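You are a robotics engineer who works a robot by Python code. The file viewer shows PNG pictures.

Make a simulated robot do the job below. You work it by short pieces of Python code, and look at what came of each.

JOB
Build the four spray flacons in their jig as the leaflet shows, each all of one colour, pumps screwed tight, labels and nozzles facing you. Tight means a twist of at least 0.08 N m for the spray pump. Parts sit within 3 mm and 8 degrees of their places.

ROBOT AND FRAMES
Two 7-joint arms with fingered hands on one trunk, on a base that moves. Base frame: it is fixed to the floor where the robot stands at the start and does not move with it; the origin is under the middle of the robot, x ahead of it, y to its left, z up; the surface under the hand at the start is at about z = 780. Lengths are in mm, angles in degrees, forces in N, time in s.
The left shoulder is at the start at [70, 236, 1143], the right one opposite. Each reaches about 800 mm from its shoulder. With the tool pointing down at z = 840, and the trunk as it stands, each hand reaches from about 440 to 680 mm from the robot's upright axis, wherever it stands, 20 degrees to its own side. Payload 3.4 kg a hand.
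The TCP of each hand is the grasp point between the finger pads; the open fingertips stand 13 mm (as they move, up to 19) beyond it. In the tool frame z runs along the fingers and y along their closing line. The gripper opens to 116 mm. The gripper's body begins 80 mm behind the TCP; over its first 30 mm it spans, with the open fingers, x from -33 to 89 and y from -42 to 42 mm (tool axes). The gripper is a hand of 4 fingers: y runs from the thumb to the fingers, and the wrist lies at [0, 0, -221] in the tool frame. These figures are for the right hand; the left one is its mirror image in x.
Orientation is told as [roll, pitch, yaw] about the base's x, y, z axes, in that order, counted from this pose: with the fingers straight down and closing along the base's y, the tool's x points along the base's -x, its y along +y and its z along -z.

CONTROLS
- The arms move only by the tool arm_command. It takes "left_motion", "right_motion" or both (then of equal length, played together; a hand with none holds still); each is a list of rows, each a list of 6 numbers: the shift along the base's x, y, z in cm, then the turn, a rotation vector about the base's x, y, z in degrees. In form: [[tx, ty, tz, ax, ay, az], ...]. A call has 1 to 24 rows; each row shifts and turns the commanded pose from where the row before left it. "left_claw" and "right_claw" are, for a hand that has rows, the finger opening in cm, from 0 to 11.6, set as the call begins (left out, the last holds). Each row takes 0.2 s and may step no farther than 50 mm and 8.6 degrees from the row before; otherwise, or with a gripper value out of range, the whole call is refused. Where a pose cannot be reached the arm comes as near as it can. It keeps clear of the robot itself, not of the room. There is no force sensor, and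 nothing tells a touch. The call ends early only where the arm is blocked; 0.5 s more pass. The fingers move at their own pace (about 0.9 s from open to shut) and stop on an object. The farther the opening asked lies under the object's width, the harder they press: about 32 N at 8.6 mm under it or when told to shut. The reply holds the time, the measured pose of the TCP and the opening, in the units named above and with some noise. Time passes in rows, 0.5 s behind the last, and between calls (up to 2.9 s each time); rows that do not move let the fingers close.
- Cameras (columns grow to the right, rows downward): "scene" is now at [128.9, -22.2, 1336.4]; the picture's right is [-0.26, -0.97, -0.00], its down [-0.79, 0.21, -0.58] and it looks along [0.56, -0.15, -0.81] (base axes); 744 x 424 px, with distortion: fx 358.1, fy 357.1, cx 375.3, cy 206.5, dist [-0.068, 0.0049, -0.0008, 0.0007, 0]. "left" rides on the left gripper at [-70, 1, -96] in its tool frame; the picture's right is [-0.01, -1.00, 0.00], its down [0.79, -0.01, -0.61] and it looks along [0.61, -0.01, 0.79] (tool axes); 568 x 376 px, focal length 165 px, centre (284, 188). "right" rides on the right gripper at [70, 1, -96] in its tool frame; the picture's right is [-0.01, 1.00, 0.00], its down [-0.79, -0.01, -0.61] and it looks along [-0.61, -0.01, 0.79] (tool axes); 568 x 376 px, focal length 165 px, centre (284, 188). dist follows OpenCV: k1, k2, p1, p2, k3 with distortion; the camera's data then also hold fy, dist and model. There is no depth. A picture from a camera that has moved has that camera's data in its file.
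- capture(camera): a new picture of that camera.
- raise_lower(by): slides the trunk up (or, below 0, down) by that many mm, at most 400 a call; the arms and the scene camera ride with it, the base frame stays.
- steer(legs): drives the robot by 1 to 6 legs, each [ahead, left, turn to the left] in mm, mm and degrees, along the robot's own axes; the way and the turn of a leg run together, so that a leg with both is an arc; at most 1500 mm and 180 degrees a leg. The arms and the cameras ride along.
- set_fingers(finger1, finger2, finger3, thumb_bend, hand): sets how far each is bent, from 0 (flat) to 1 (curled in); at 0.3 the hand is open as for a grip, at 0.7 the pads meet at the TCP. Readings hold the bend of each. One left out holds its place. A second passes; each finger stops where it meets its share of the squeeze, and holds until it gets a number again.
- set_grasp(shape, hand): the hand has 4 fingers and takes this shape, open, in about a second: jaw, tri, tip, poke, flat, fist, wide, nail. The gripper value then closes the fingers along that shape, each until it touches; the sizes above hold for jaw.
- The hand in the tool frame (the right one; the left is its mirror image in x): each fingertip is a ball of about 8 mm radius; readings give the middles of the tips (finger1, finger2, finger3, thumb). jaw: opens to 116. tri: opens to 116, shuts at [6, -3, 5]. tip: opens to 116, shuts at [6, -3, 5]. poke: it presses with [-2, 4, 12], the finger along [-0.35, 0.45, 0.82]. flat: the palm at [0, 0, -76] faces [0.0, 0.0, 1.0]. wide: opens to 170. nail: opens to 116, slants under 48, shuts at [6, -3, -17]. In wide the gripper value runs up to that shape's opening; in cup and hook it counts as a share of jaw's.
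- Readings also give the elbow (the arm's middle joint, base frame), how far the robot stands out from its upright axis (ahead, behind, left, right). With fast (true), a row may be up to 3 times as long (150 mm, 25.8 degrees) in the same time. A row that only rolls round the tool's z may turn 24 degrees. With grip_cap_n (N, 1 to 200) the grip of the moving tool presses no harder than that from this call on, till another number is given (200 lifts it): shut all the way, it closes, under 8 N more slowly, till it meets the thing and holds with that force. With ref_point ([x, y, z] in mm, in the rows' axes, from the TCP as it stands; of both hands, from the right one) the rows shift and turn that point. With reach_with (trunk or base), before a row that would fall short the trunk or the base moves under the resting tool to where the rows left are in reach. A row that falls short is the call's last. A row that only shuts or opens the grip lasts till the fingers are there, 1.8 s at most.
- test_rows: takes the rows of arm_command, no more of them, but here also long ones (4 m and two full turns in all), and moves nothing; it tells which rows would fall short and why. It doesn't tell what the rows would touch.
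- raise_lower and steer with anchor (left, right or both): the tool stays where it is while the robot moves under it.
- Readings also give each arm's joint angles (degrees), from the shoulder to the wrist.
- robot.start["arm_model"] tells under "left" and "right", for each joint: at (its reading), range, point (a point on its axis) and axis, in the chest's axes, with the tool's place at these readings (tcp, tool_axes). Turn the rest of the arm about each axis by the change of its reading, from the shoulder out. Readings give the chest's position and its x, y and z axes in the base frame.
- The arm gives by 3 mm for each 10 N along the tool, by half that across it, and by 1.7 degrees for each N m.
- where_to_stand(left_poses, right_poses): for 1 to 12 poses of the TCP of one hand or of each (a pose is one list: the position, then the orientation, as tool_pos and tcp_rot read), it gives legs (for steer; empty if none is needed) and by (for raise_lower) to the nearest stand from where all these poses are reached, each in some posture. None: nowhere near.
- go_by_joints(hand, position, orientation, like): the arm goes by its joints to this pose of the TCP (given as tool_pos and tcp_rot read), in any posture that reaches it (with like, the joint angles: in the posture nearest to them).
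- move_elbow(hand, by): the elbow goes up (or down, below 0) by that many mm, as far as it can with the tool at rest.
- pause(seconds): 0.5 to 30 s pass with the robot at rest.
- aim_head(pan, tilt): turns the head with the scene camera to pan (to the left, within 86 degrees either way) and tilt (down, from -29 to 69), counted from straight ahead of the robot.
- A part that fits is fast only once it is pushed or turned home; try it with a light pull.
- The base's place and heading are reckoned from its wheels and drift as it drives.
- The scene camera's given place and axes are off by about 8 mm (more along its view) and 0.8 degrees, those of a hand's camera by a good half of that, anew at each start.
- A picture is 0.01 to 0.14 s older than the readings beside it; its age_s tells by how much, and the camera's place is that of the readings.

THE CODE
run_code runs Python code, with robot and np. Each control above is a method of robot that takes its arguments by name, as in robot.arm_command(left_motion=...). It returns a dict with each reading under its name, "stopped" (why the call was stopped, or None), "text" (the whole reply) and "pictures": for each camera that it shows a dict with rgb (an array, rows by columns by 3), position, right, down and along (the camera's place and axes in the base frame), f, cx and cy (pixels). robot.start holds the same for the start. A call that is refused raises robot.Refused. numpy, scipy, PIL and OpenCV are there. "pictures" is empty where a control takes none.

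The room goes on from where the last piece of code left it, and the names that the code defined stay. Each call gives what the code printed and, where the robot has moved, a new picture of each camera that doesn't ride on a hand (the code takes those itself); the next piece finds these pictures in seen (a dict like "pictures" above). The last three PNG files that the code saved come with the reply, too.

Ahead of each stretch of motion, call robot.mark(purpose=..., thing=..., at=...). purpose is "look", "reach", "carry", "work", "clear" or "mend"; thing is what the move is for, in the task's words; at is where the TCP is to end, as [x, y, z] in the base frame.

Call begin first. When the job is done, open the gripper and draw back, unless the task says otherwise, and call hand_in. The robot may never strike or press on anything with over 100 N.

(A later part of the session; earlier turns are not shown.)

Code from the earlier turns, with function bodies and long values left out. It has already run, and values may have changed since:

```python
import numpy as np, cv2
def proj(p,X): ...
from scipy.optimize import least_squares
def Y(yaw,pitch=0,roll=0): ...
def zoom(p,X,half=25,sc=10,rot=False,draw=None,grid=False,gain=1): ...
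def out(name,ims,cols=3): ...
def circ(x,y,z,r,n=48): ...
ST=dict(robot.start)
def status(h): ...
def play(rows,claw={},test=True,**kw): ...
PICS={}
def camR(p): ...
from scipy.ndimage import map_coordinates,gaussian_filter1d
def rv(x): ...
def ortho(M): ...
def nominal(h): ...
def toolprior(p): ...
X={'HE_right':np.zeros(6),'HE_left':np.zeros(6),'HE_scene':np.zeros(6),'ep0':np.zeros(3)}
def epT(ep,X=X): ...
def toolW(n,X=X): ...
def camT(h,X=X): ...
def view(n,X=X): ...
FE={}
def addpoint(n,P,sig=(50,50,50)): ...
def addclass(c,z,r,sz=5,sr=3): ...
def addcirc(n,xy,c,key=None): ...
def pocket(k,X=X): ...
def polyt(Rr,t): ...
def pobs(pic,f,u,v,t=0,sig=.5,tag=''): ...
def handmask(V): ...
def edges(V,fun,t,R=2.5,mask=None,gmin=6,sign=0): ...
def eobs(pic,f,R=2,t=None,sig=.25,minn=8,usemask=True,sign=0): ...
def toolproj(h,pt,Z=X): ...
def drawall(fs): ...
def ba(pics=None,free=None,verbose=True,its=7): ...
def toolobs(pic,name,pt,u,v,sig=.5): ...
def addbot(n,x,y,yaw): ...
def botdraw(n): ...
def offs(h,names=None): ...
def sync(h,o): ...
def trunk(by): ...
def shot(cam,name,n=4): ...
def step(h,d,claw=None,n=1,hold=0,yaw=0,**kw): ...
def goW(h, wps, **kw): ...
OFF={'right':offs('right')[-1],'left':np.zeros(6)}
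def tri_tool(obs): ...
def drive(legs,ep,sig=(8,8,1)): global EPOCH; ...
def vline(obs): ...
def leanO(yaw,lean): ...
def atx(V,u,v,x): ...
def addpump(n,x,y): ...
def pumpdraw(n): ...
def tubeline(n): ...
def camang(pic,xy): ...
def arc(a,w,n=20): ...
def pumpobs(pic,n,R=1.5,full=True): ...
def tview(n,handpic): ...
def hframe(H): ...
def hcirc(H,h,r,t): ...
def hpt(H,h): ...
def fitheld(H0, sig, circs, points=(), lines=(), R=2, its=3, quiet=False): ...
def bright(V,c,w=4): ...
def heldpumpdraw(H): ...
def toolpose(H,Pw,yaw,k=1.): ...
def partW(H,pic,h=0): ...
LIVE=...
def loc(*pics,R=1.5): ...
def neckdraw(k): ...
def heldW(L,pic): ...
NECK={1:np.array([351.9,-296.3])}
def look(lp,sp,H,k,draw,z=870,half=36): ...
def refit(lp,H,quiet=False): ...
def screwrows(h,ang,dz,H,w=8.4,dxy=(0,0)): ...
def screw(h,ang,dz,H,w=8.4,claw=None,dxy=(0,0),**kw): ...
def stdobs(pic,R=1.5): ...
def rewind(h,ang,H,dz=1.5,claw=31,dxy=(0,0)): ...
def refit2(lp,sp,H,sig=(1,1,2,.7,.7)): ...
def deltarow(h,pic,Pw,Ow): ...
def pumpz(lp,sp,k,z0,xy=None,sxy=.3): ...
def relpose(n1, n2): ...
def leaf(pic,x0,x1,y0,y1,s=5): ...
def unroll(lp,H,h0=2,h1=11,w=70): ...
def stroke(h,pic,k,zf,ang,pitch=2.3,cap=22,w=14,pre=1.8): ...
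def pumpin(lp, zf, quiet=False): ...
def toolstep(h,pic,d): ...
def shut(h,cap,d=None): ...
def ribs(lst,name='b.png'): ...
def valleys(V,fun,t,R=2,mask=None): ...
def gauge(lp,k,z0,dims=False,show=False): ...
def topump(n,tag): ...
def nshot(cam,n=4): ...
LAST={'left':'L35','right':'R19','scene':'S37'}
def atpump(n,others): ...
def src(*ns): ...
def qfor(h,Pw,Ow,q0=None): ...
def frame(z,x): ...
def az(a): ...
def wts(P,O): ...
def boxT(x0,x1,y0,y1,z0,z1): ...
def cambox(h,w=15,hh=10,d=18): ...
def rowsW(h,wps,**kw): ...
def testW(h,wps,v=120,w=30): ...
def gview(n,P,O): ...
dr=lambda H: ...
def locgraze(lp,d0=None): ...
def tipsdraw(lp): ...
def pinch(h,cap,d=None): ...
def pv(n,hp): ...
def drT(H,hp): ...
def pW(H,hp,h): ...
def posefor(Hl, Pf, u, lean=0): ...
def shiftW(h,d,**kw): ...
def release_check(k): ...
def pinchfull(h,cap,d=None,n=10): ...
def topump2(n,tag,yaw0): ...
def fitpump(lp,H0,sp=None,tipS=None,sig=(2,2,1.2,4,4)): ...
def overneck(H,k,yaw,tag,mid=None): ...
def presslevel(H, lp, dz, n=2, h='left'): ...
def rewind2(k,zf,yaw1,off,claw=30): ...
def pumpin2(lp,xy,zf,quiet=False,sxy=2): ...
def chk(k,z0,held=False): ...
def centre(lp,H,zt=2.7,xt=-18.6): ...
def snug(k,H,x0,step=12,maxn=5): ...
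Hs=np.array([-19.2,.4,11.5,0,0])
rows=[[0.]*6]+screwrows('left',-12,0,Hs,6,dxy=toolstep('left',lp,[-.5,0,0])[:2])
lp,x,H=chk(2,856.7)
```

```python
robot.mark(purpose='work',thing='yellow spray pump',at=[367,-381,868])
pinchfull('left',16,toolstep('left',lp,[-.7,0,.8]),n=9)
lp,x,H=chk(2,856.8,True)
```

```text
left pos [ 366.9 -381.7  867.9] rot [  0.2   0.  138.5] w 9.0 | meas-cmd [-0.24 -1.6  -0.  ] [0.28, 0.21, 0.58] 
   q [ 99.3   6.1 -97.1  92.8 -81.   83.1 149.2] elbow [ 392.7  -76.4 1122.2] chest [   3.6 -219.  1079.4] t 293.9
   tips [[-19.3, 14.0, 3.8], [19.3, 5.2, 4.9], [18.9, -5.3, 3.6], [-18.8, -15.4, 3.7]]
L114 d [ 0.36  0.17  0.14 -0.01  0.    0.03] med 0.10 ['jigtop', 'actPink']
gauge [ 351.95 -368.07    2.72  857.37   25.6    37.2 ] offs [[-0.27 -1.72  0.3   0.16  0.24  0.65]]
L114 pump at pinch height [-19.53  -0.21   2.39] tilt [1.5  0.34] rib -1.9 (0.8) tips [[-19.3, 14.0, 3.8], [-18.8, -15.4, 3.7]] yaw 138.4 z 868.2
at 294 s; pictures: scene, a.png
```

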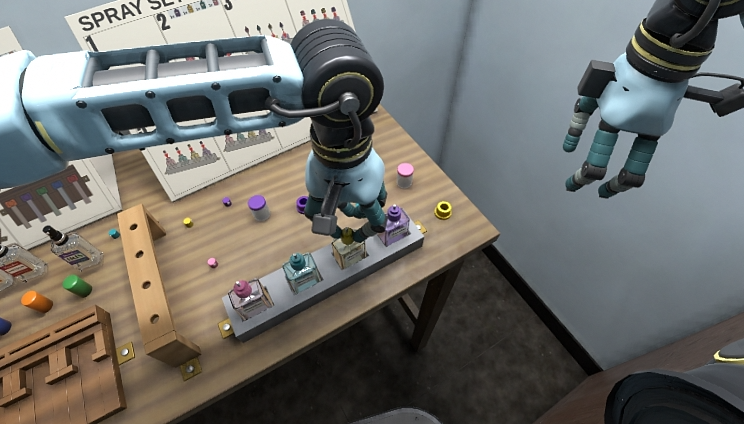

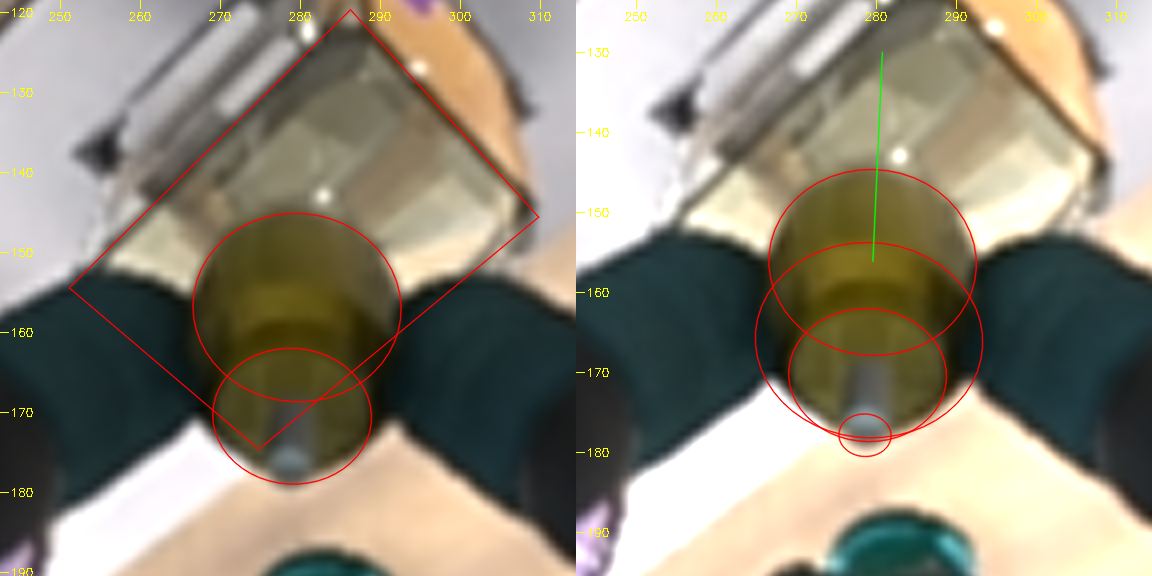

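```python
Hs=H.copy();Hs[:2]=hpt(H,7)[:2]
screw('left',-200,-1.6,Hs,w=14.5,dxy=(.2,-.5))
lp,x,H2=chk(2,855.5,True)
if abs(hpt(H2,9)[0]+19.1)<1.1:
    pinchfull('left',28,None,n=4)
    lp,x,H2=chk(2,855.5,True)
```

```text
left pos [ 343.1 -349.7  867.2] rot [  0.3   0.  -61.7] w 9.1 | meas-cmd [-0.88  0.39  0.9 ] [-0.28, -0.19, 0.38] 
   q [ 93.9  11.9 -91.9 104.  -87.   88.  -44.8] elbow [ 400.6  -50.6 1098.5] chest [   3.5 -218.9 1079.5] t 297.2
   tips [[-19.3, 14.0, 3.8], [19.3, 5.2, 4.9], [19.1, -4.6, 5.1], [-18.8, -15.4, 3.7]]
L115 d [ 0.5  -0.14 -0.67 -0.02  0.03  0.01] med 0.18 ['jigtop', 'colPurH', 'actPur']
gauge [ 352.12 -367.67   -1.44  852.37   25.6    37.2 ] offs [[-0.93 -0.61  0.35 -0.37 -0.18  0.4 ]]
L115 pump at pinch height [-19.71   0.09   2.21] tilt [ 1.76 -0.61] rib 4.5 (0.5) tips [[-19.3, 14.0, 3.8], [-18.8, -15.4, 3.7]] yaw -61.9 z 866.6
left pos [ 343.3 -349.9  866.9] rot [  0.3  -0.2 -61.5] w 9.1 | meas-cmd [-0.68  0.19  0.6 ] [-0.46, -0.28, 0.58] 
   q [ 93.9  11.8 -91.9 103.8 -87.   88.1 -44.6] elbow [ 400.2  -47.7 1095.3] chest [   3.5 -218.9 1079.5] t 298.1
   tips [[-18.5, 12.6, 4.2], [18.8, 4.2, 4.9], [19.3, -4.5, 4.3], [-18.9, -14.8, 2.3]]
L116 d [ 0.49 -0.31 -0.57 -0.01  0.01 -0.01] med 0.16 ['jigtop', 'colPurH', 'actPur']
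gauge [ 352.33 -367.96   -1.67  852.12   25.6    37.2 ] offs [[-0.79 -0.99  0.11 -0.42 -0.25  0.57]]
L116 pump at pinch height [-19.8    0.22   1.91] tilt [1.79 0.24] rib 5.0 (0.4) tips [[-18.5, 12.6, 4.2], [-18.9, -14.8, 2.3]] yaw -61.7 z 866.4
at 298 s; pictures: scene, a.png
```

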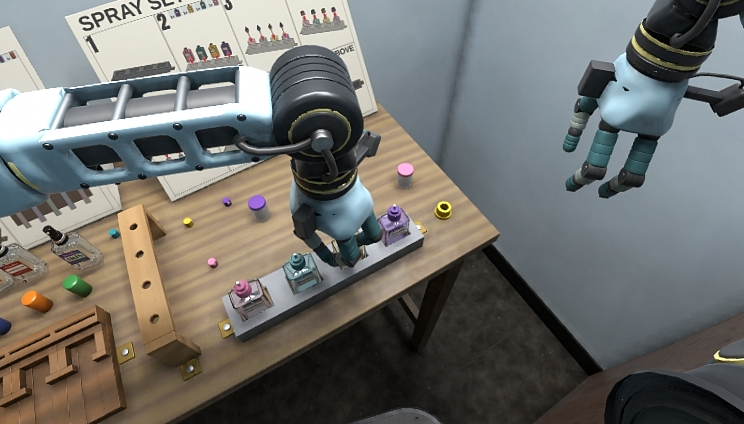

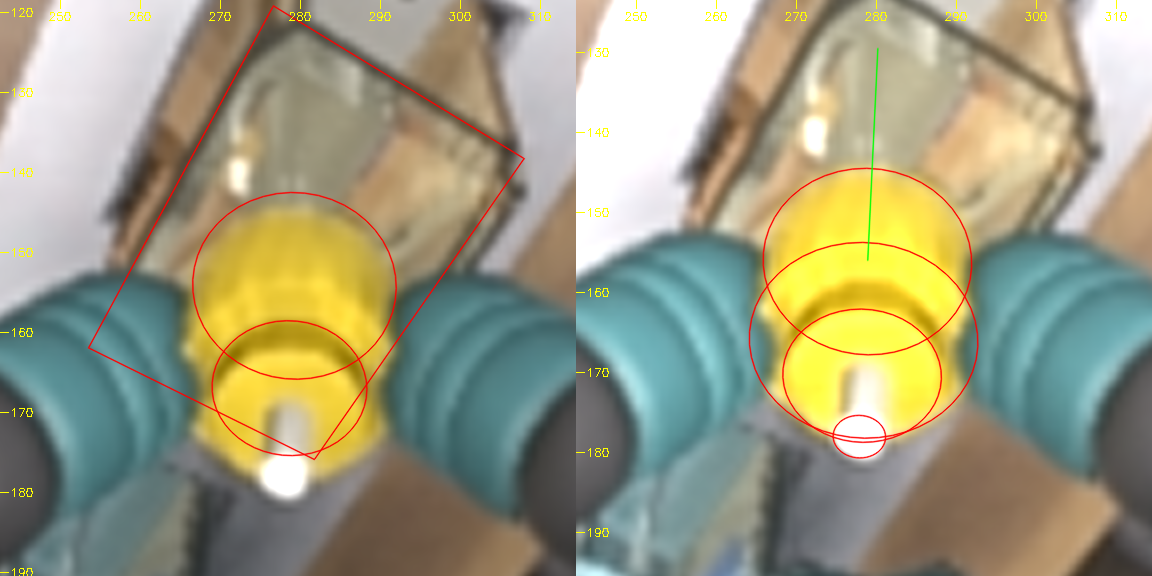

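```python
def stem(lp):
    I=PICS[lp]['rgb'].min(2);w=gaussian_filter1d(gaussian_filter1d(I,1.5,0),1.5,1)[168:187,270:287];j,i=np.unravel_index(w.argmax(),w.shape)
    return np.array(bright(view(lp),(270+i,168+j),3))
def snug(k,H,step=12,maxn=5):
    s0=stem(LAST['left']);print(s0)
    for i in range(maxn):
        if ST['left_joint angles'][6]-step<-166: print('wrist at its end');break
        Hs=H.copy();Hs[:2]=hpt(H,7)[:2]
        dxy=np.clip((NECK[k]-partW(H,LAST['left'],9)[:2])*.4,-.6,.6)
        play({'left':screwrows('left',-step,-.05,Hs,6,dxy)},{})
        lp=nshot('left');loc(lp);s=stem(lp);pumpin2(lp,partW(H,lp)[:2],855.3)
        print('   stem px',s,'offs',offs('left',[lp]),'j7',ST['left_joint angles'][6])
        if abs(s[1]-s0[1])>1.8: print('rolled');break
    out('a.png',[zoom(view(lp),(279,160),36,8,draw=heldW(heldpumpdraw(H),lp))]);return lp,H
lp,H2=snug(2,H2,12,6)
```

```text
[278.1  177.99]
L117 d [ 0.69  0.27 -0.36 -0.01 -0.02  0.08] med 0.10 ['jigtop', 'colPurH', 'colTealH']
L117 pump at pinch height [-19.59   0.14   1.76] tilt [0.38 1.06] rib -1.7 (0.3) tips [[-18.5, 12.6, 4.2], [-18.9, -14.8, 2.3]] yaw -74.0 z 866.1
   stem px [278.55 177.21] offs [[-0.45 -1.27 -0.2  -0.35 -0.15  0.32]] j7 -57.7
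L118 d [ 0.42  0.59  0.13 -0.01 -0.01  0.03] med 0.10 ['jigtop', 'colPurH', 'colTealH']
L118 pump at pinch height [-19.75  -0.02   1.92] tilt [ 1.12 -0.17] rib -6.4 (0.6) tips [[-18.5, 12.6, 4.2], [-18.9, -14.8, 2.3]] yaw -86.1 z 866.3
   stem px [278.46 177.48] offs [[-0.99 -1.19  0.06 -0.03 -0.08  0.22]] j7 -70.4
L119 d [-0.11  0.31 -0.5   0.01  0.02  0.01] med 0.09 ['jigtop', 'colPurH', 'colTealH']
L119 pump at pinch height [-19.61  -0.02   2.41] tilt [0.99 0.04] rib -7.0 (0.6) tips [[-18.5, 12.6, 4.2], [-18.9, -14.8, 2.3]] yaw -97.9 z 866.8
   stem px [278.18 176.98] offs [[-0.96 -0.76  0.6  -0.17  0.19  0.39]] j7 -83.0
L120 d [ 0.14  0.26  0.14  0.   -0.01  0.03] med 0.08 ['jigtop', 'colTealH']
L120 pump at pinch height [-19.12   0.12   2.46] tilt [1.22 0.51] rib -6.7 (0.5) tips [[-18.5, 12.6, 4.2], [-18.6, -13.0, 3.1]] yaw -109.8 z 867.0
   stem px [278.13 178.66] offs [[-0.68 -1.04  0.9   0.18  0.23  0.54]] j7 -95.7
L121 d [-0.22 -0.2  -0.2  -0.01  0.01  0.03] med 0.09 ['jigtop', 'colTealH']
L121 pump at pinch height [-19.24   0.08   2.65] tilt [1.45 0.05] rib 9.4 (0.8) tips [[-18.5, 12.6, 4.2], [-18.6, -13.0, 3.1]] yaw -121.8 z 867.1
   stem px [277.32 177.17] offs [[-0.5  -0.47  1.03  0.22  0.35  0.5 ]] j7 -108.6
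L122 d [-0.12  0.31  0.37 -0.   -0.01  0.  ] med 0.10 ['jigtop', 'capPink', 'colTealH']
L122 pump at pinch height [-19.95   0.88   2.38] tilt [ 1.12 -2.43] rib -9.4 (1.5) tips [[-18.5, 12.6, 4.2], [-18.1, -12.9, 2.7]] yaw -133.8 z 866.7
   stem px [277.9  171.85] offs [[ 0.28 -1.47  0.7   0.06  0.3   0.47]] j7 -121.3
rolled
at 304 s; pictures: scene, a.png
```

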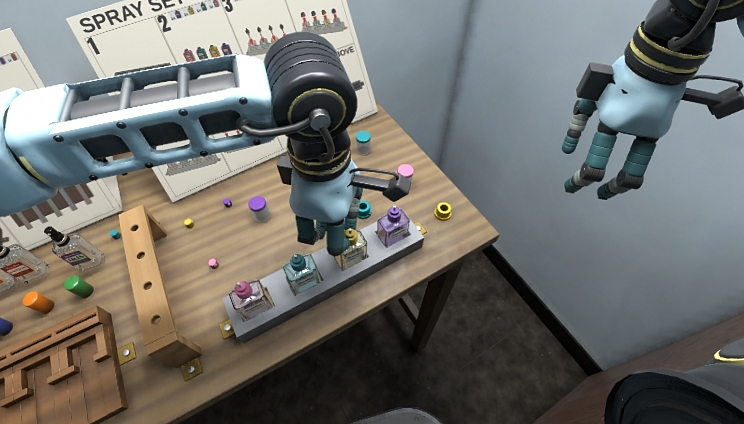

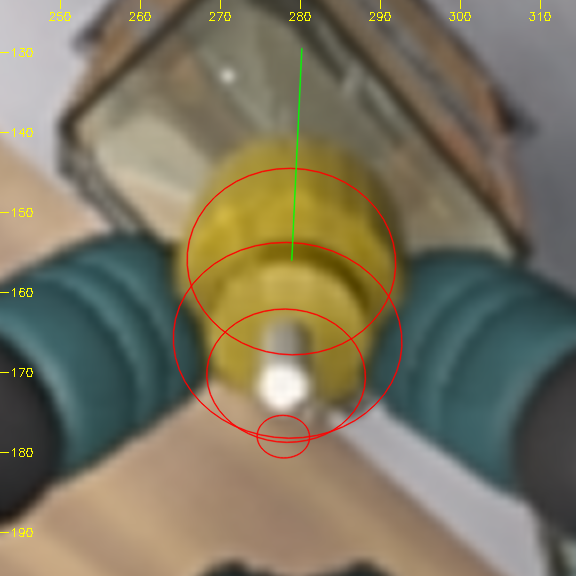

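```python
robot.mark(purpose='clear',thing='yellow spray pump',at=[365,-355,912])
l1=release_check(2);H=pumpin2(l1,NECK[2],855.3)
```

```text
L123 d [-0.13  0.32  0.38 -0.   -0.01  0.01] med 0.11 ['jigtop', 'capPink', 'colTealH']
left pos [ 367.5 -356.2  866.3] rot [   0.     0.2 -133.7] w 34.5 | meas-cmd [ 0.62 -1.65  0.3 ] [0.09, 0.29, 0.38] 
   q [  92.8   11.5  -91.4   98.9  -87.7   88.8 -121.3] elbow [ 400.7  -51.8 1094.8] chest [   3.1 -220.7 1082.3] t 305.4
L124 d [-0.1   0.22  0.34 -0.01 -0.02  0.  ] med 0.20 ['jigtop', 'capPink', 'colTealH']
rel L123 L124 [-0.38 -0.09  0.26 -0.02 -0.01 -0.03] +- [0.05 0.05 0.1  0.02 0.03 0.02] 98 med 0.07
[[ 0.27 -1.47  0.71  0.06  0.3   0.47]
 [-0.   -1.5   0.94  0.03  0.3   0.41]]
[ 352.2  -369.54   -1.55  854.93   25.6    37.2 ]
L124 pump at pinch height [-20.31  -0.59   2.66] tilt [0.85 0.2 ] rib 1.2 (1.0) tips [[-19.4, 24.9, 4.5], [-18.8, -24.9, 5.4]] yaw -133.9 z 866.9
at 305 s; pictures: scene, a.png
```

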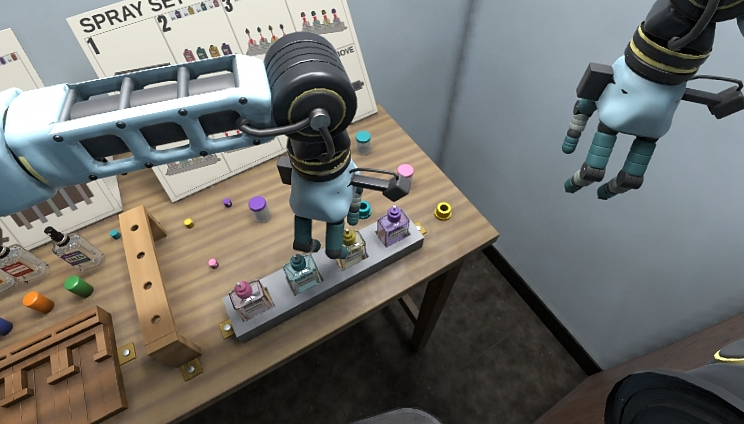

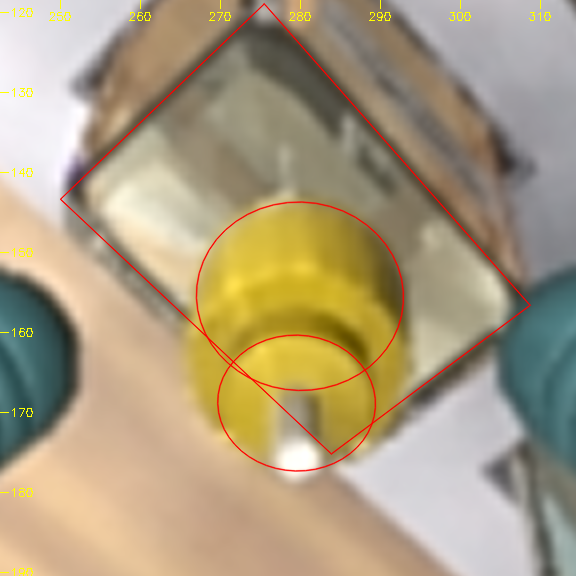

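```python
def fingertop(n,side):
    # top of the fingertip's outline in the hand picture
    I=PICS[n]['rgb'].astype(float);t=PICS[n]['tips'][0 if side==0 else 3];uc=toolproj('left',[-19,t[1],4])[0][0]
    g=I[:,:,0];res=[]
    for u in range(int(uc)-12,int(uc)+13):
        col=gaussian_filter1d(g[144:164,u],.7);d=-np.gradient(col);i=int(d[2:-2].argmax())+2
        if d[i]<5: continue
        a,b,c=d[i-1:i+2];res.append((u,144+i+(.5*(a-c)/(a-2*b+c) if a-2*b+c else 0)))
    res=np.array(res);u0=uc+(-1 if side==0 else 1);m=abs(res[:,0]-u0)<7.5
    f=least_squares(lambda p:(p[0]+.045*(res[m,0]-p[1])**2-res[m,1])/.2,[152.5,u0],loss='cauchy');return f.x
T={'L32':'teal gripped','L33':'teal','L34':'teal .19','L57':'pur gripped','L58':'free','L59':'free?','L60':'.103','L63':'grip','L64':'.017 rolled','L66':'grip','L67':'','L68':'.074','L71':'grip','L72':'before slip','L73':'.064 rolled','L90':'pink gripped','L91':'','L92':'','L93':'','L94':'before slip','L95':'.057 rolled','L114':'yel gripped','L116':'firm','L117':'','L118':'','L119':'','L120':'','L121':'before slip','L122':'rolled ~0'}
for n,s in T.items():
    a,b=fingertop(n,0),fingertop(n,1);print(n,'%.2f %.2f shear %.2f'%(a[0],b[0],a[0]-b[0]),'u %.1f %.1f'%(a[1],b[1]),s)
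```

```text
L32 151.95 152.21 shear -0.26 u 253.5 300.8 teal gripped
L33 152.15 152.77 shear -0.62 u 255.5 298.5 teal
L34 152.05 151.91 shear 0.14 u 255.2 298.9 teal .19
L57 152.43 152.77 shear -0.34 u 256.7 300.4 pur gripped
L58 152.11 152.13 shear -0.01 u 256.5 300.6 free
L59 152.23 152.34 shear -0.11 u 256.5 301.1 free?
L60 152.21 151.69 shear 0.51 u 256.9 300.8 .103
L63 151.78 151.84 shear -0.06 u 252.8 301.8 grip
L64 151.84 151.56 shear 0.29 u 254.9 298.8 .017 rolled
L66 151.91 153.41 shear -1.49 u 254.6 297.9 grip
L67 151.95 152.99 shear -1.04 u 254.6 297.8 
L68 151.91 152.40 shear -0.48 u 254.6 298.0 .074
L71 151.95 152.59 shear -0.64 u 252.7 296.2 grip
L72 152.18 151.66 shear 0.53 u 252.0 296.0 before slip
L73 152.33 151.94 shear 0.40 u 253.5 296.3 .064 rolled
L90 152.25 152.86 shear -0.61 u 254.9 298.0 pink gripped
L91 152.00 152.04 shear -0.04 u 255.3 298.5 
L92 152.10 151.66 shear 0.44 u 255.4 298.5 
L93 152.12 151.26 shear 0.86 u 255.4 298.7 
L94 152.37 150.87 shear 1.51 u 256.3 299.2 before slip
L95 152.62 152.04 shear 0.57 u 257.4 299.7 .057 rolled
L114 152.08 152.41 shear -0.34 u 256.6 301.9 yel gripped
L116 151.88 151.87 shear 0.01 u 257.6 300.8 firm
L117 151.96 152.06 shear -0.10 u 257.6 300.5 
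L118 152.09 152.36 shear -0.27 u 257.2 301.4 
L119 152.09 152.18 shear -0.08 u 257.6 301.2 
L120 152.13 153.44 shear -1.32 u 257.7 300.5 
L121 152.09 153.09 shear -1.01 u 257.6 300.6 before slip
L122 152.19 154.27 shear -2.08 u 258.2 299.2 rolled ~0
at 305 s; pictures: none, as the robot has not moved
```

```python
def shear(n): return fingertop(n,0)[0]-fingertop(n,1)[0]
robot.mark(purpose='work',thing='yellow spray pump',at=[367,-357,866])
play({'left':[[float(v) for v in np.r_[toolstep('left',l1,[-1.0,-.6,.4])/10,0,0,0]]]},{'left':28})
lp,x,H=chk(2,855.3);H=pumpin2(lp,x[:2],855.3);print(stem(lp))
if -19.6<hpt(H,9)[0]<-18.4:
    pinchfull('left',16,None,n=6)
    lp,x,H=chk(2,855.3,True);print(stem(lp),shear(lp))
```

```text
L125 d [ 0.3  -0.02 -0.03  0.01  0.01  0.04] med 0.10 ['jigtop', 'capPink', 'colTealH']
gauge [ 351.49 -369.15   -1.55  854.82   25.6    37.2 ] offs [[-0.1  -1.36  1.04  0.09  0.29  0.41]]
L125 pump at pinch height [-19.36  -0.66   2.84] tilt [0.66 0.02] rib 0.5 (1.2) tips [[-19.3, 16.7, 3.3], [-19.3, -17.7, 2.5]] yaw -133.9 z 866.6
L125 pump at pinch height [-19.56  -0.66   2.37] tilt [ 0.54 -0.03] rib 0.6 (1.2) tips [[-19.3, 16.7, 3.3], [-19.3, -17.7, 2.5]] yaw -133.9 z 866.6
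[279.37 175.85]
left pos [ 365.9 -355.8  866.3] rot [   0.     0.2 -133.7] w 9.7 | meas-cmd [ 0.15 -0.94  0.7 ] [0.09, 0.29, 0.38] 
   q [  92.7   11.4  -91.5   99.1  -87.8   88.7 -121.1] elbow [ 400.7  -51.8 1094.8] chest [   3.2 -220.7 1082.3] t 308.1
   tips [[-19.0, 16.5, 3.9], [19.5, 4.3, 3.0], [19.4, -5.1, 3.1], [-19.2, -12.0, 3.7]]
L126 d [ 0.25 -0.02 -0.06  0.01  0.01  0.03] med 0.12 ['jigtop', 'capPink', 'colTealH']
gauge [ 353.91 -369.38   -2.39  855.5    25.6    37.2 ] offs [[-0.17 -1.3   0.72  0.09  0.28  0.4 ]]
L126 pump at pinch height [-17.76   1.47   1.96] tilt [0.74 1.39] rib 0.9 (1.2) tips [[-19.0, 16.5, 3.9], [-19.2, -12.0, 3.7]] yaw -133.9 z 866.3
[275.14 179.97] -0.3639220082546899
at 308 s; pictures: scene, a.png
```

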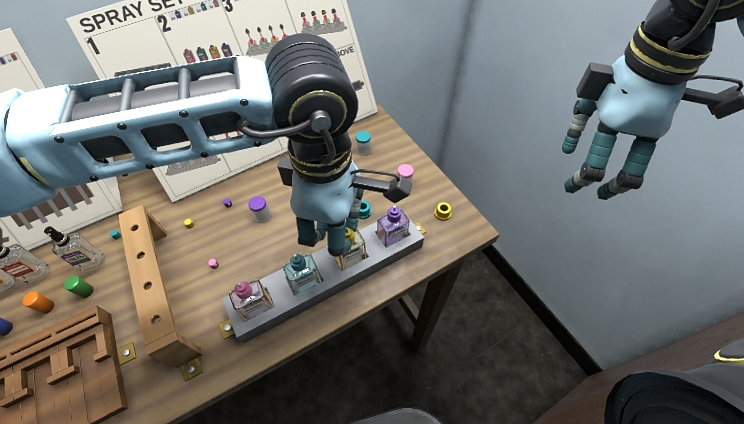

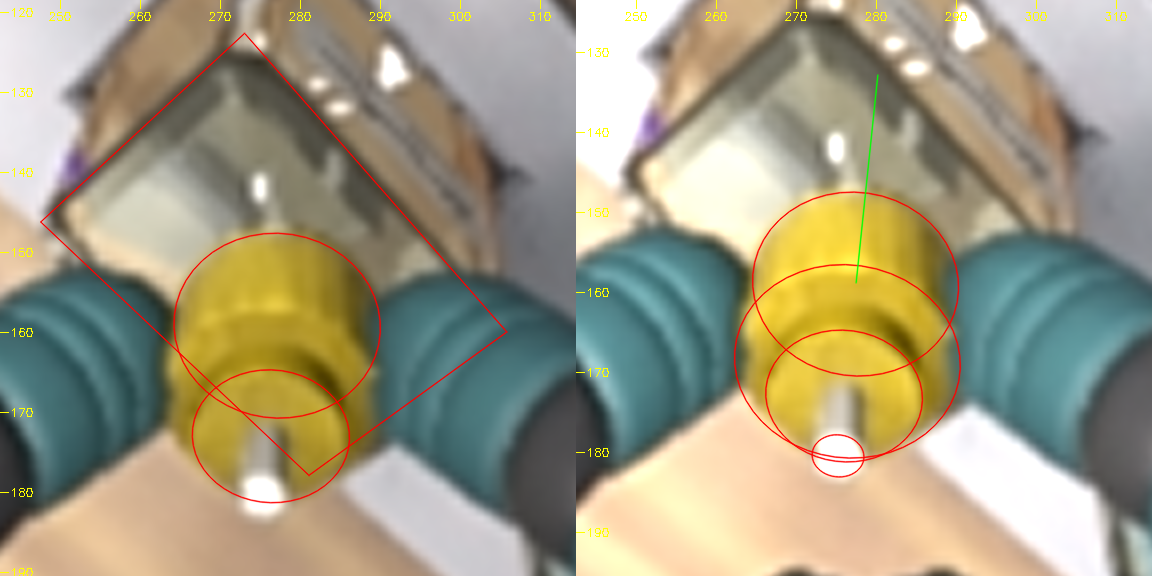

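```python
dxy=np.array([352.2,-369.3])-partW(H,lp,9)[:2];print(dxy)
pinchfull('left',28,np.r_[dxy*.8,0],n=4)
lp,x,H=chk(2,855.3,True);s0=stem(lp);print(s0,shear(lp))
if s0[1]<181.2:
    Hs=H.copy();Hs[:2]=hpt(H,7)[:2]
    screw('left',-8,0,Hs,w=4)
    lp,x,H2=chk(2,855.3,True);print(stem(lp),shear(lp))
```

```text
[-1.76  0.08]
left pos [ 365.3 -355.5  866. ] rot [   0.     0.2 -133.7] w 9.7 | meas-cmd [ 0.95 -0.71  0.4 ] [0.09, 0.29, 0.38] 
   q [  92.8   11.5  -91.5   99.5  -87.7   88.7 -120.8] elbow [ 400.7  -51.8 1094.8] chest [   3.2 -220.7 1082.3] t 309.0
   tips [[-19.0, 14.7, 3.8], [19.5, 4.3, 3.0], [18.8, -4.8, 3.9], [-19.2, -12.0, 3.7]]
L127 d [-0.37 -0.07  0.12 -0.01  0.   -0.01] med 0.10 ['jigtop', 'capPink', 'colTealH']
gauge [ 353.13 -367.97   -0.46  851.64   25.6    37.2 ] offs [[-0.11 -0.71  0.99  0.06  0.28  0.38]]
L127 pump at pinch height [-17.79   1.05   2.35] tilt [-4.89  0.6 ] rib -3.4 (1.6) tips [[-19.0, 14.7, 3.8], [-19.2, -12.0, 3.7]] yaw -133.9 z 866.6
[274.78 181.72] -0.025650844863719158
at 309 s; pictures: scene, a.png
```

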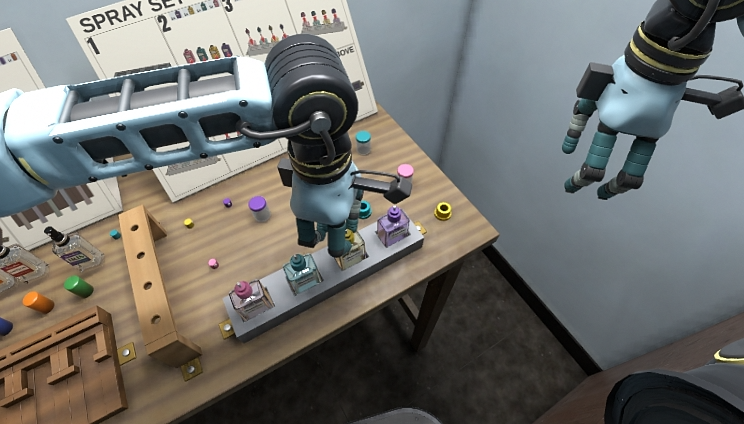

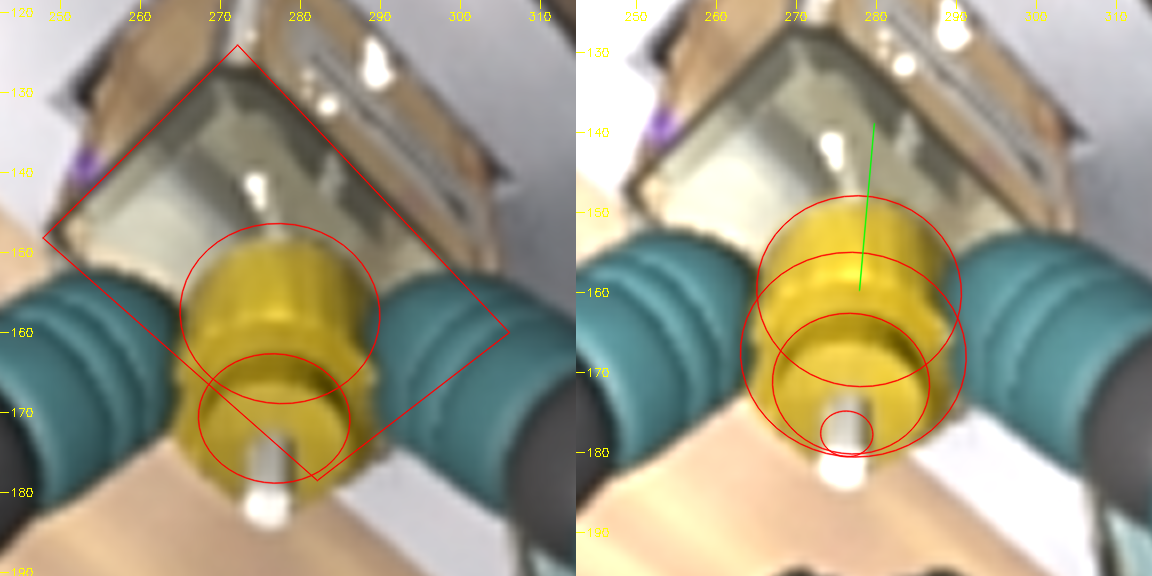

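```python
robot.mark(purpose='mend',thing='yellow spray pump, gripped off centre',at=[351,-350,866])
NECK[2]=np.array([352.0,-369.2])
OFF['left']=np.array([-.7,-1.1,.4,-.05,0,.5])
play({'left':[[0.]*6]},{'left':30})
c=np.r_[NECK[2],855.2]
goW('left',[(c-Y(y_)@[-19.1,1.2,11.4],Y(y_)) for y_ in(-120,-105,-85)],w=8.4,rnd=1)
lp=nshot('left');loc(lp);H=pumpin2(lp,NECK[2],855.3);print(stem(lp),partW(H,lp,9))
out('a.png',[zoom(view(lp),(279,160),36,8,draw=heldW(heldpumpdraw(H),lp))])
```

```text
left pos [ 349.2 -350.4  866.9] rot [ -0.3   0.1 -84.9] w 30.7 | meas-cmd [-1.   -0.57  0.7 ] [0.02, 0.31, 0.38] 
   q [ 93.   12.2 -91.6 102.8 -87.2  88.2 -69.5] elbow [ 400.6  -49.4 1097.1] chest [   3.1 -220.7 1082.3] t 312.5
L128 d [ 0.59  0.38  0.04 -0.01 -0.04  0.02] med 0.13 ['jigtop', 'colPurH', 'colTealH']
L128 pump at pinch height [-18.41   1.67   2.83] tilt [ 0.29 -0.63] rib -5.7 (0.2) tips [[-19.0, 23.0, 4.9], [-18.3, -23.1, 4.0]] yaw -85.2 z 867.0
[275.79 178.54] [ 351.87 -368.73  864.21]
at 313 s; pictures: scene, a.png
```

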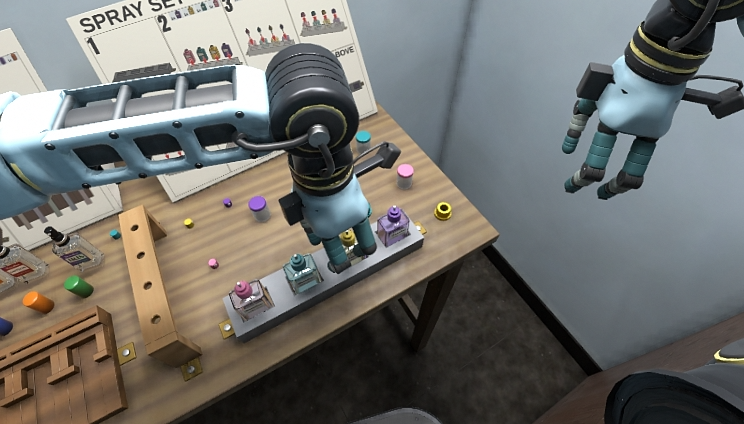

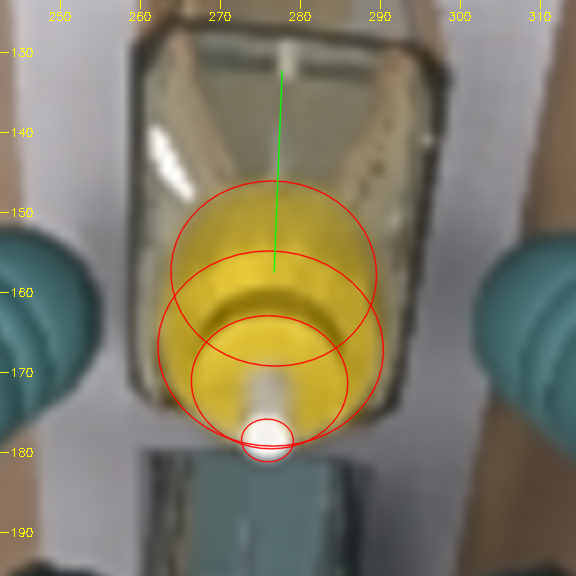

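```python
robot.mark(purpose='work',thing='yellow spray pump',at=[356,-350,866])
pinchfull('left',28,toolstep('left',lp,[.4,0,.2]),n=9)
def peek(H):
    lp=nshot('left');loc(lp);H=pumpin2(lp,partW(H,lp)[:2],855.3);print('   stem',stem(lp),'shear %.2f'%shear(lp),partW(H,lp,9))
    out('a.png',[zoom(view(lp),(279,160),36,8,draw=heldW(heldpumpdraw(H),lp))]);return lp,H
lp,H=peek(H)
if abs(stem(lp)[1]-178.2)<1.3:
    Hs=H.copy();Hs[:2]=hpt(H,7)[:2]
    screw('left',-10,0,Hs,w=5)
    lp,H=peek(H)
```

```text
left pos [ 350.1 -349.4  866.7] rot [ -0.2   0.1 -84.9] w 11.2 | meas-cmd [-0.06  0.03  0.7 ] [0.03, 0.21, 0.38] 
   q [ 93.   12.2 -91.7 102.8 -87.4  88.2 -69.6] elbow [ 400.6  -49.4 1097.1] chest [   3.3 -220.6 1082.3] t 315.1
   tips [[-18.6, 13.9, 3.6], [18.9, 4.3, 3.7], [18.6, -5.5, 2.3], [-18.2, -14.1, 3.4]]
L129 d [ 0.61 -0.48 -0.04 -0.01 -0.01 -0.04] med 0.16 ['jigtop', 'colPurH', 'colTealH']
L129 pump at pinch height [-18.54   0.42   2.09] tilt [0.13 0.51] rib -7.8 (0.3) tips [[-18.6, 13.9, 3.6], [-18.2, -14.1, 3.4]] yaw -85.2 z 866.5
   stem [278.9  179.43] shear -0.82 [ 351.31 -368.42  864.42]
left pos [ 353.6 -350.2  866.8] rot [ -0.3  -0.2 -94.6] w 11.2 | meas-cmd [ 0.21 -0.82  0.8 ] [-0.22, 0.32, 0.68] 
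   q [ 92.8  12.4 -91.4 102.4 -87.4  88.4 -79.8] elbow [ 404.6  -48.5 1092.5] chest [   3.5 -220.7 1082.3] t 316.2
   tips [[-18.6, 13.9, 3.6], [18.9, 4.3, 3.7], [18.6, -5.5, 2.3], [-18.9, -13.7, 3.3]]
L130 d [-0.38  0.23  0.32  0.01  0.    0.  ] med 0.10 ['jigtop', 'colPurH', 'colTealH']
L130 pump at pinch height [-18.59   0.11   2.45] tilt [ 0.99 -1.23] rib 3.7 (0.5) tips [[-18.6, 13.9, 3.6], [-18.9, -13.7, 3.3]] yaw -94.8 z 866.7
   stem [279.01 178.71] shear -0.02 [ 350.78 -368.32  864.26]
at 316 s; pictures: scene, a.png
```

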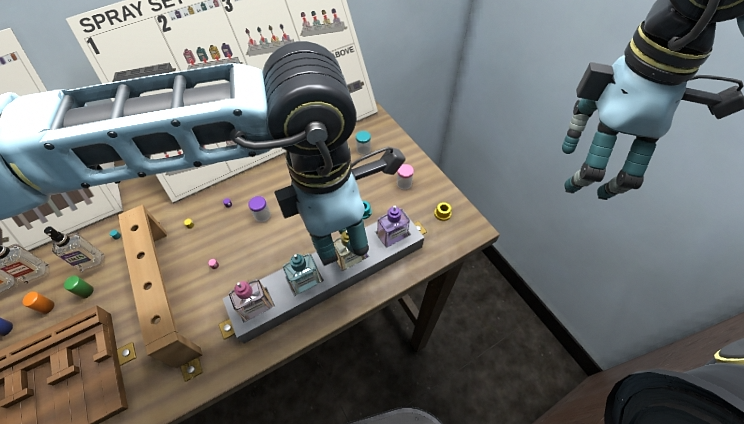

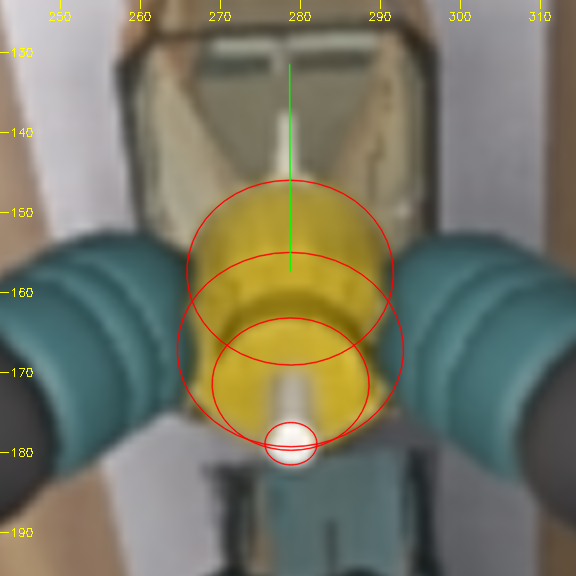

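```python
Hs=H.copy();Hs[:2]=hpt(H,7)[:2]
screw('left',-6,0,Hs,w=3,dxy=(.6,-.3))
lp,H=peek(H)
```

```text
left pos [ 356.6 -351.6  867.5] rot [  -0.2    0.1 -100.3] w 11.2 | meas-cmd [ 0.68 -1.66  1.5 ] [0.09, 0.19, 0.98] 
   q [ 92.8  12.2 -91.4 101.5 -87.3  88.7 -86. ] elbow [ 402.6  -47.7 1093.3] chest [   3.4 -220.8 1082.3] t 317.0
   tips [[-18.6, 13.9, 3.6], [18.9, 4.3, 3.7], [18.6, -5.5, 2.3], [-18.9, -13.7, 3.3]]
L131 d [-0.64  0.22 -0.28 -0.01  0.04  0.1 ] med 0.10 ['jigtop', 'colPurH', 'colTealH']
L131 pump at pinch height [-18.75   0.04   2.61] tilt [ 0.81 -0.13] rib -2.9 (0.4) tips [[-18.6, 13.9, 3.6], [-18.9, -13.7, 3.3]] yaw -100.4 z 866.9
   stem [278.11 179.02] shear 0.51 [ 352.17 -368.7   864.28]
at 317 s; pictures: scene, a.png
```

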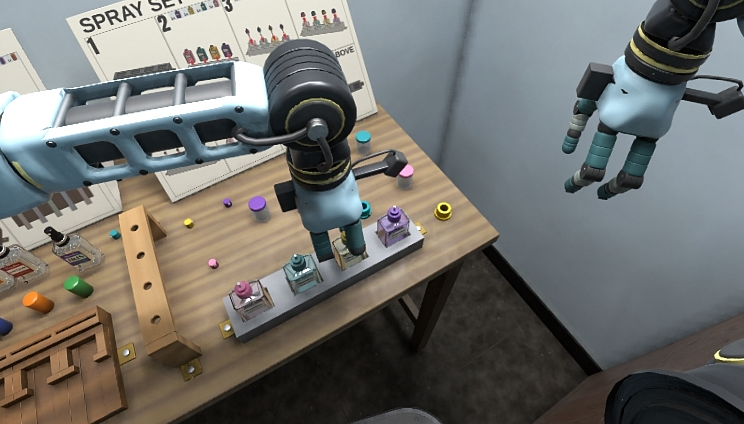

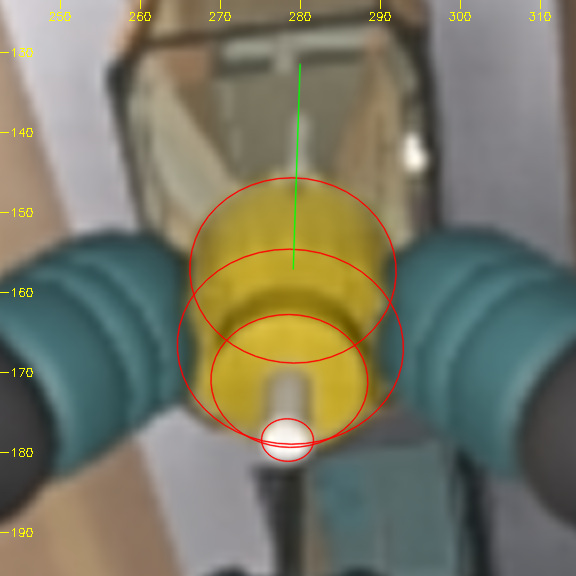

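```python
robot.mark(purpose='clear',thing='yellow spray pump',at=[357,-351,912])
l1=release_check(2);H=pumpin2(l1,NECK[2],855.3)
```

```text
L132 d [-0.64  0.21 -0.29 -0.01  0.04  0.1 ] med 0.10 ['jigtop', 'colPurH', 'colTealH']
left pos [ 356.6 -352.1  867.3] rot [  -0.1   -0.3 -101. ] w 33.9 | meas-cmd [ 0.68 -2.16  1.3 ] [-0.32, 0.17, 0.28] 
   q [ 92.7  12.4 -91.4 101.8 -87.6  88.4 -86.7] elbow [ 403.7  -42.9 1095. ] chest [   3.1 -220.6 1082.3] t 318.3
L133 d [-0.56  0.09 -0.65 -0.02  0.01  0.02] med 0.10 ['jigtop', 'colTealH']
rel L132 L133 [-3.61  0.03 -0.61 -0.64 -1.9  -0.39] +- [0.14 0.09 0.17 0.05 0.09 0.03] 72 med 0.61
[[-0.06 -0.93  0.91  0.06  0.25  1.13]
 [ 0.04 -1.8   0.88 -0.34  0.21  0.27]]
[ 352.25 -369.53   -0.97  855.12   25.61   37.2 ]
L133 pump at pinch height [-18.82   0.48   2.75] tilt [0.15 0.03] rib -2.7 (0.6) tips [[-19.9, 25.0, 4.0], [-19.5, -24.8, 5.0]] yaw -101.2 z 866.9
at 318 s; pictures: scene, a.png
```

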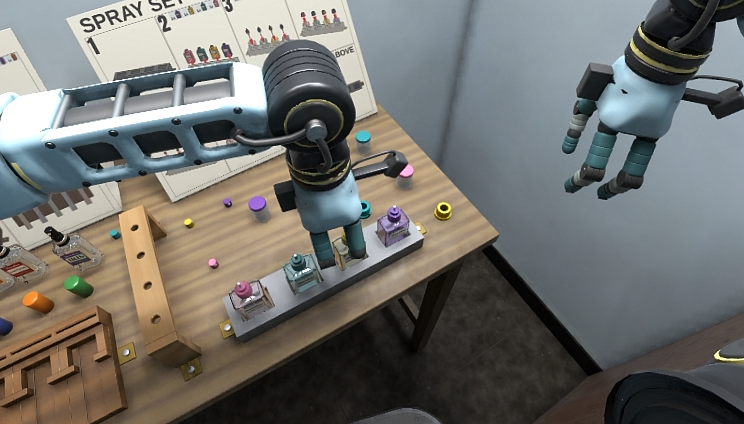

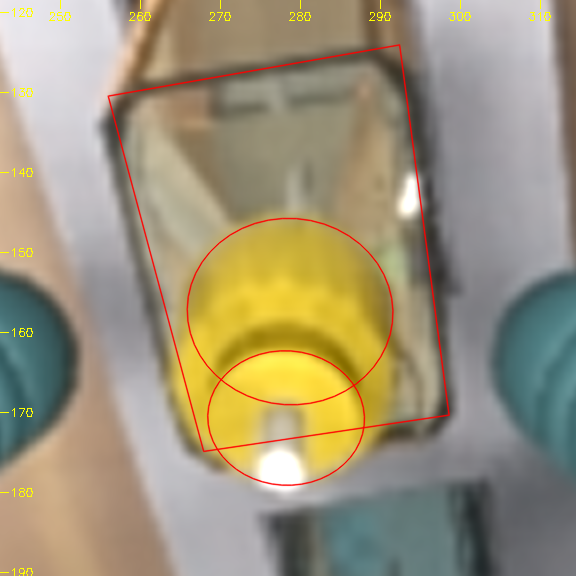

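```python
print({k_:X[k_] for k_ in X if k_.startswith(('col','cCol','cAct','cCap','act','cap'))})
print([k_ for k_ in FE if k_.startswith(('col','act','cap')) and not k_.endswith('.c')])
LIVE.append('capPurN')
def topart(h,xy,zt,yaw,thing,claw,up=905,mid=[],v=45,w=8.3,ypin=.8):
    sg=-1 if h=='left' else 1
    P=toolW(LAST[h])[0];O=Y(yaw);Q=np.r_[xy[:2],zt]-O@[19*sg,ypin,0]
    robot.mark(purpose='reach',thing=thing,at=[float(a) for a in Q])
    wps=([([P[0],P[1],up],None)] if P[2]<up-3 else [])+mid+[([Q[0],Q[1],up],O),([Q[0],Q[1],zt+18],None),(Q,None)]
    goW(h,wps,claw=claw,v=v,w=w,rnd=18,**({'fast':True} if w>8.6 else {}))
OFF['left']=np.array([.7,-1.2,.3,.1,.3,.3])
topart('left',X['colTeal'],797.5,-150,'teal collar',37)
lp=nshot('left');loc(lp)
out('a.png',[zoom(view(lp),(279,160),40,12,draw=drawall(['colTealH']),gain=1.3)]);print(offs('left',[lp]))
```

```text
{'cCap': array([816.55,  13.16]), 'cAct': array([792.85,   5.79]), 'cCol': array([799.42,  11.  ]), 'cColH': array([799.25,   6.27]), 'capPur': array([ 503.33, -283.3 ]), 'capTeal': array([ 551.54, -501.07]), 'capPink': array([ 444.18, -522.4 ]), 'capYel': array([495.44, 275.11]), 'actPink': array([ 454.15, -188.23]), 'actYel': array([ 546.41, -173.04]), 'actPur': array([ 554.9 , -241.05]), 'actTeal': array([588.08, -59.29]), 'colPur': array([ 481.66, -350.98]), 'colTeal': array([ 426.44, -430.39]), 'colYel': array([ 357.65, -541.07]), 'colPink': array([573.66, 302.15]), 'capPur2': array([ 503.33, -283.3 ]), 'capPurN': array([ 505.19, -283.91]), 'capPur_old': array([ 503.33, -283.3 ])}
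['capPur', 'capTeal', 'capPink', 'capYel', 'actPink', 'actYel', 'actPur', 'actTeal', 'colPur', 'colPurH', 'colTeal', 'colTealH', 'colYel', 'colYelH', 'colPink', 'colPinkH', 'capPurN']
left pos [ 442.1 -421.2  797.4] rot [  -0.2    0.2 -149.7] w 37.1 | meas-cmd [-0.32 -1.9   0.2 ] [0.37, 0.23, 0.38] 
   q [  84.9   -4.4  -95.2   63.6  -92.6   83.5 -156.3] elbow [ 381.  -126.4 1057.5] chest [   3.2 -220.9 1082.3] t 321.1
L134 d [ 0.33  0.27 -0.17  0.03  0.12  0.01] med 0.26 ['jigtop', 'capPink', 'colTealH']
[[ 0.21 -2.2   0.54  0.32  0.37  0.43]]
at 321 s; pictures: scene, a.png
```

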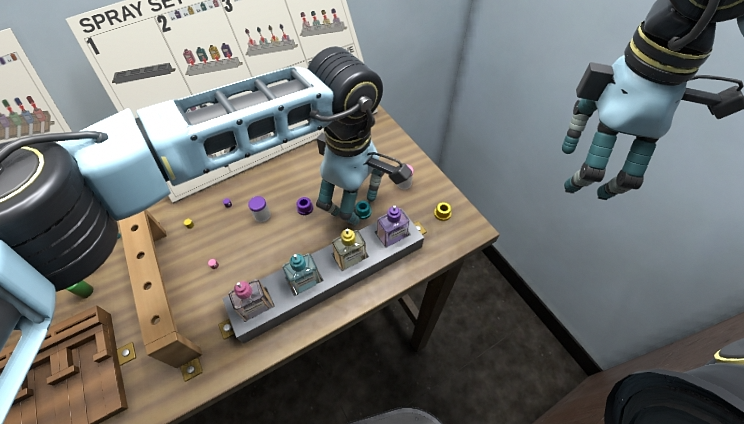

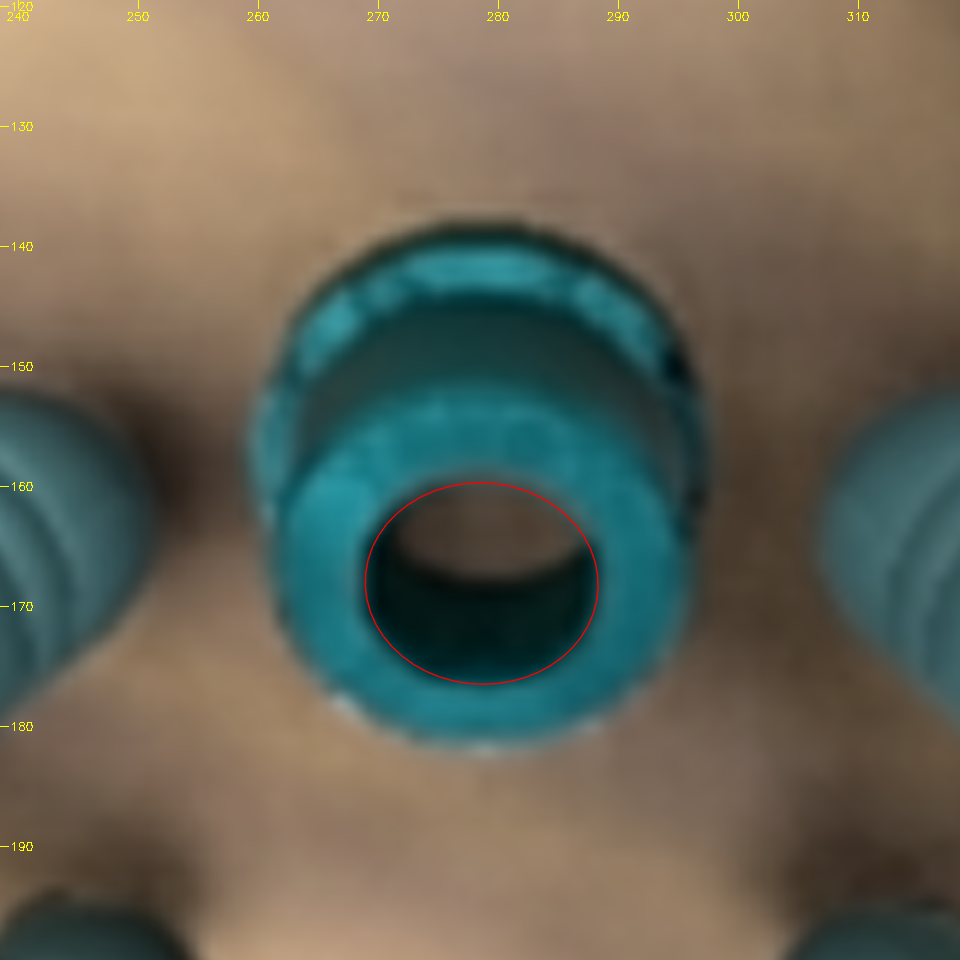

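```python
V=view(lp);a=camang(lp,X['colTeal'])
def fitcirc(V,xy,z,r,t,R=2.5,sign=0,free='xyr'):
    x=np.array([xy[0],xy[1],z,r],float);idx=['xyzr'.index(c) for c in free]
    fn=lambda x,t:np.stack([x[0]+x[3]*np.cos(t),x[1]+x[3]*np.sin(t),np.full(len(t),x[2])],1)
    for it in range(3):
        tt,uv,n=edges(V,lambda t:fn(x,t),t,R if it==0 else 1.2,sign=sign)
        def f(p):
            y=x.copy();y[idx]=p;return ((proj(V,fn(y,tt))-uv)*n).sum(1)/.3
        s=least_squares(f,x[idx],loss='cauchy');x[idx]=s.x
    return x,round(float(np.median(abs(s.fun))*.3),2)
c0=X['colTeal']
h_=fitcirc(V,c0,799.3,6.3,arc(a,180,40));print('hole',h_);xy=h_[0][:2]
print('top',fitcirc(V,xy,799.3,11,arc(a+np.pi,70),free='r'))
print('flange bottom',fitcirc(V,xy,781,13.3,arc(a,60),free='r'))
print('flange top',fitcirc(V,xy,784,13.2,arc(a,40),R=1.2,free='z'))
print('body base',fitcirc(V,xy,785,11.1,arc(a,50),R=1.5,free='z'))
print('inner bottom',fitcirc(V,xy,781,9.4,arc(a+np.pi,30),free='r'))
out('a.png',[zoom(view('L43'),(265,185),16,28,gain=1.8,draw=[circ(*X['colPur'],781,13.3),circ(*X['colPur'],785,13.3),circ(*X['colPur'],799.3,11.1)]),zoom(V,(279,160),28,16,gain=1.5,draw=[circ(*xy,781,13.3),circ(*xy,785,13.3),circ(*xy,785,11.1),circ(*xy,799.3,11.1),circ(*xy,799.3,6.4),(circ(*xy,781,9.4),(0,255,0))])])
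```

```text
hole (array([ 426.34, -430.56,  799.3 ,    6.5 ]), 0.1)
top (array([ 426.34, -430.56,  799.3 ,   10.62]), 0.2)
flange bottom (array([ 426.34, -430.56,  781.  ,   13.18]), 0.09)
flange top (array([ 426.34, -430.56,  785.24,   13.2 ]), 0.1)
body base (array([ 426.34, -430.56,  785.75,   11.1 ]), 0.1)
inner bottom (array([ 426.34, -430.56,  781.  ,   10.3 ]), 0.1)
at 321 s; pictures: a.png
```

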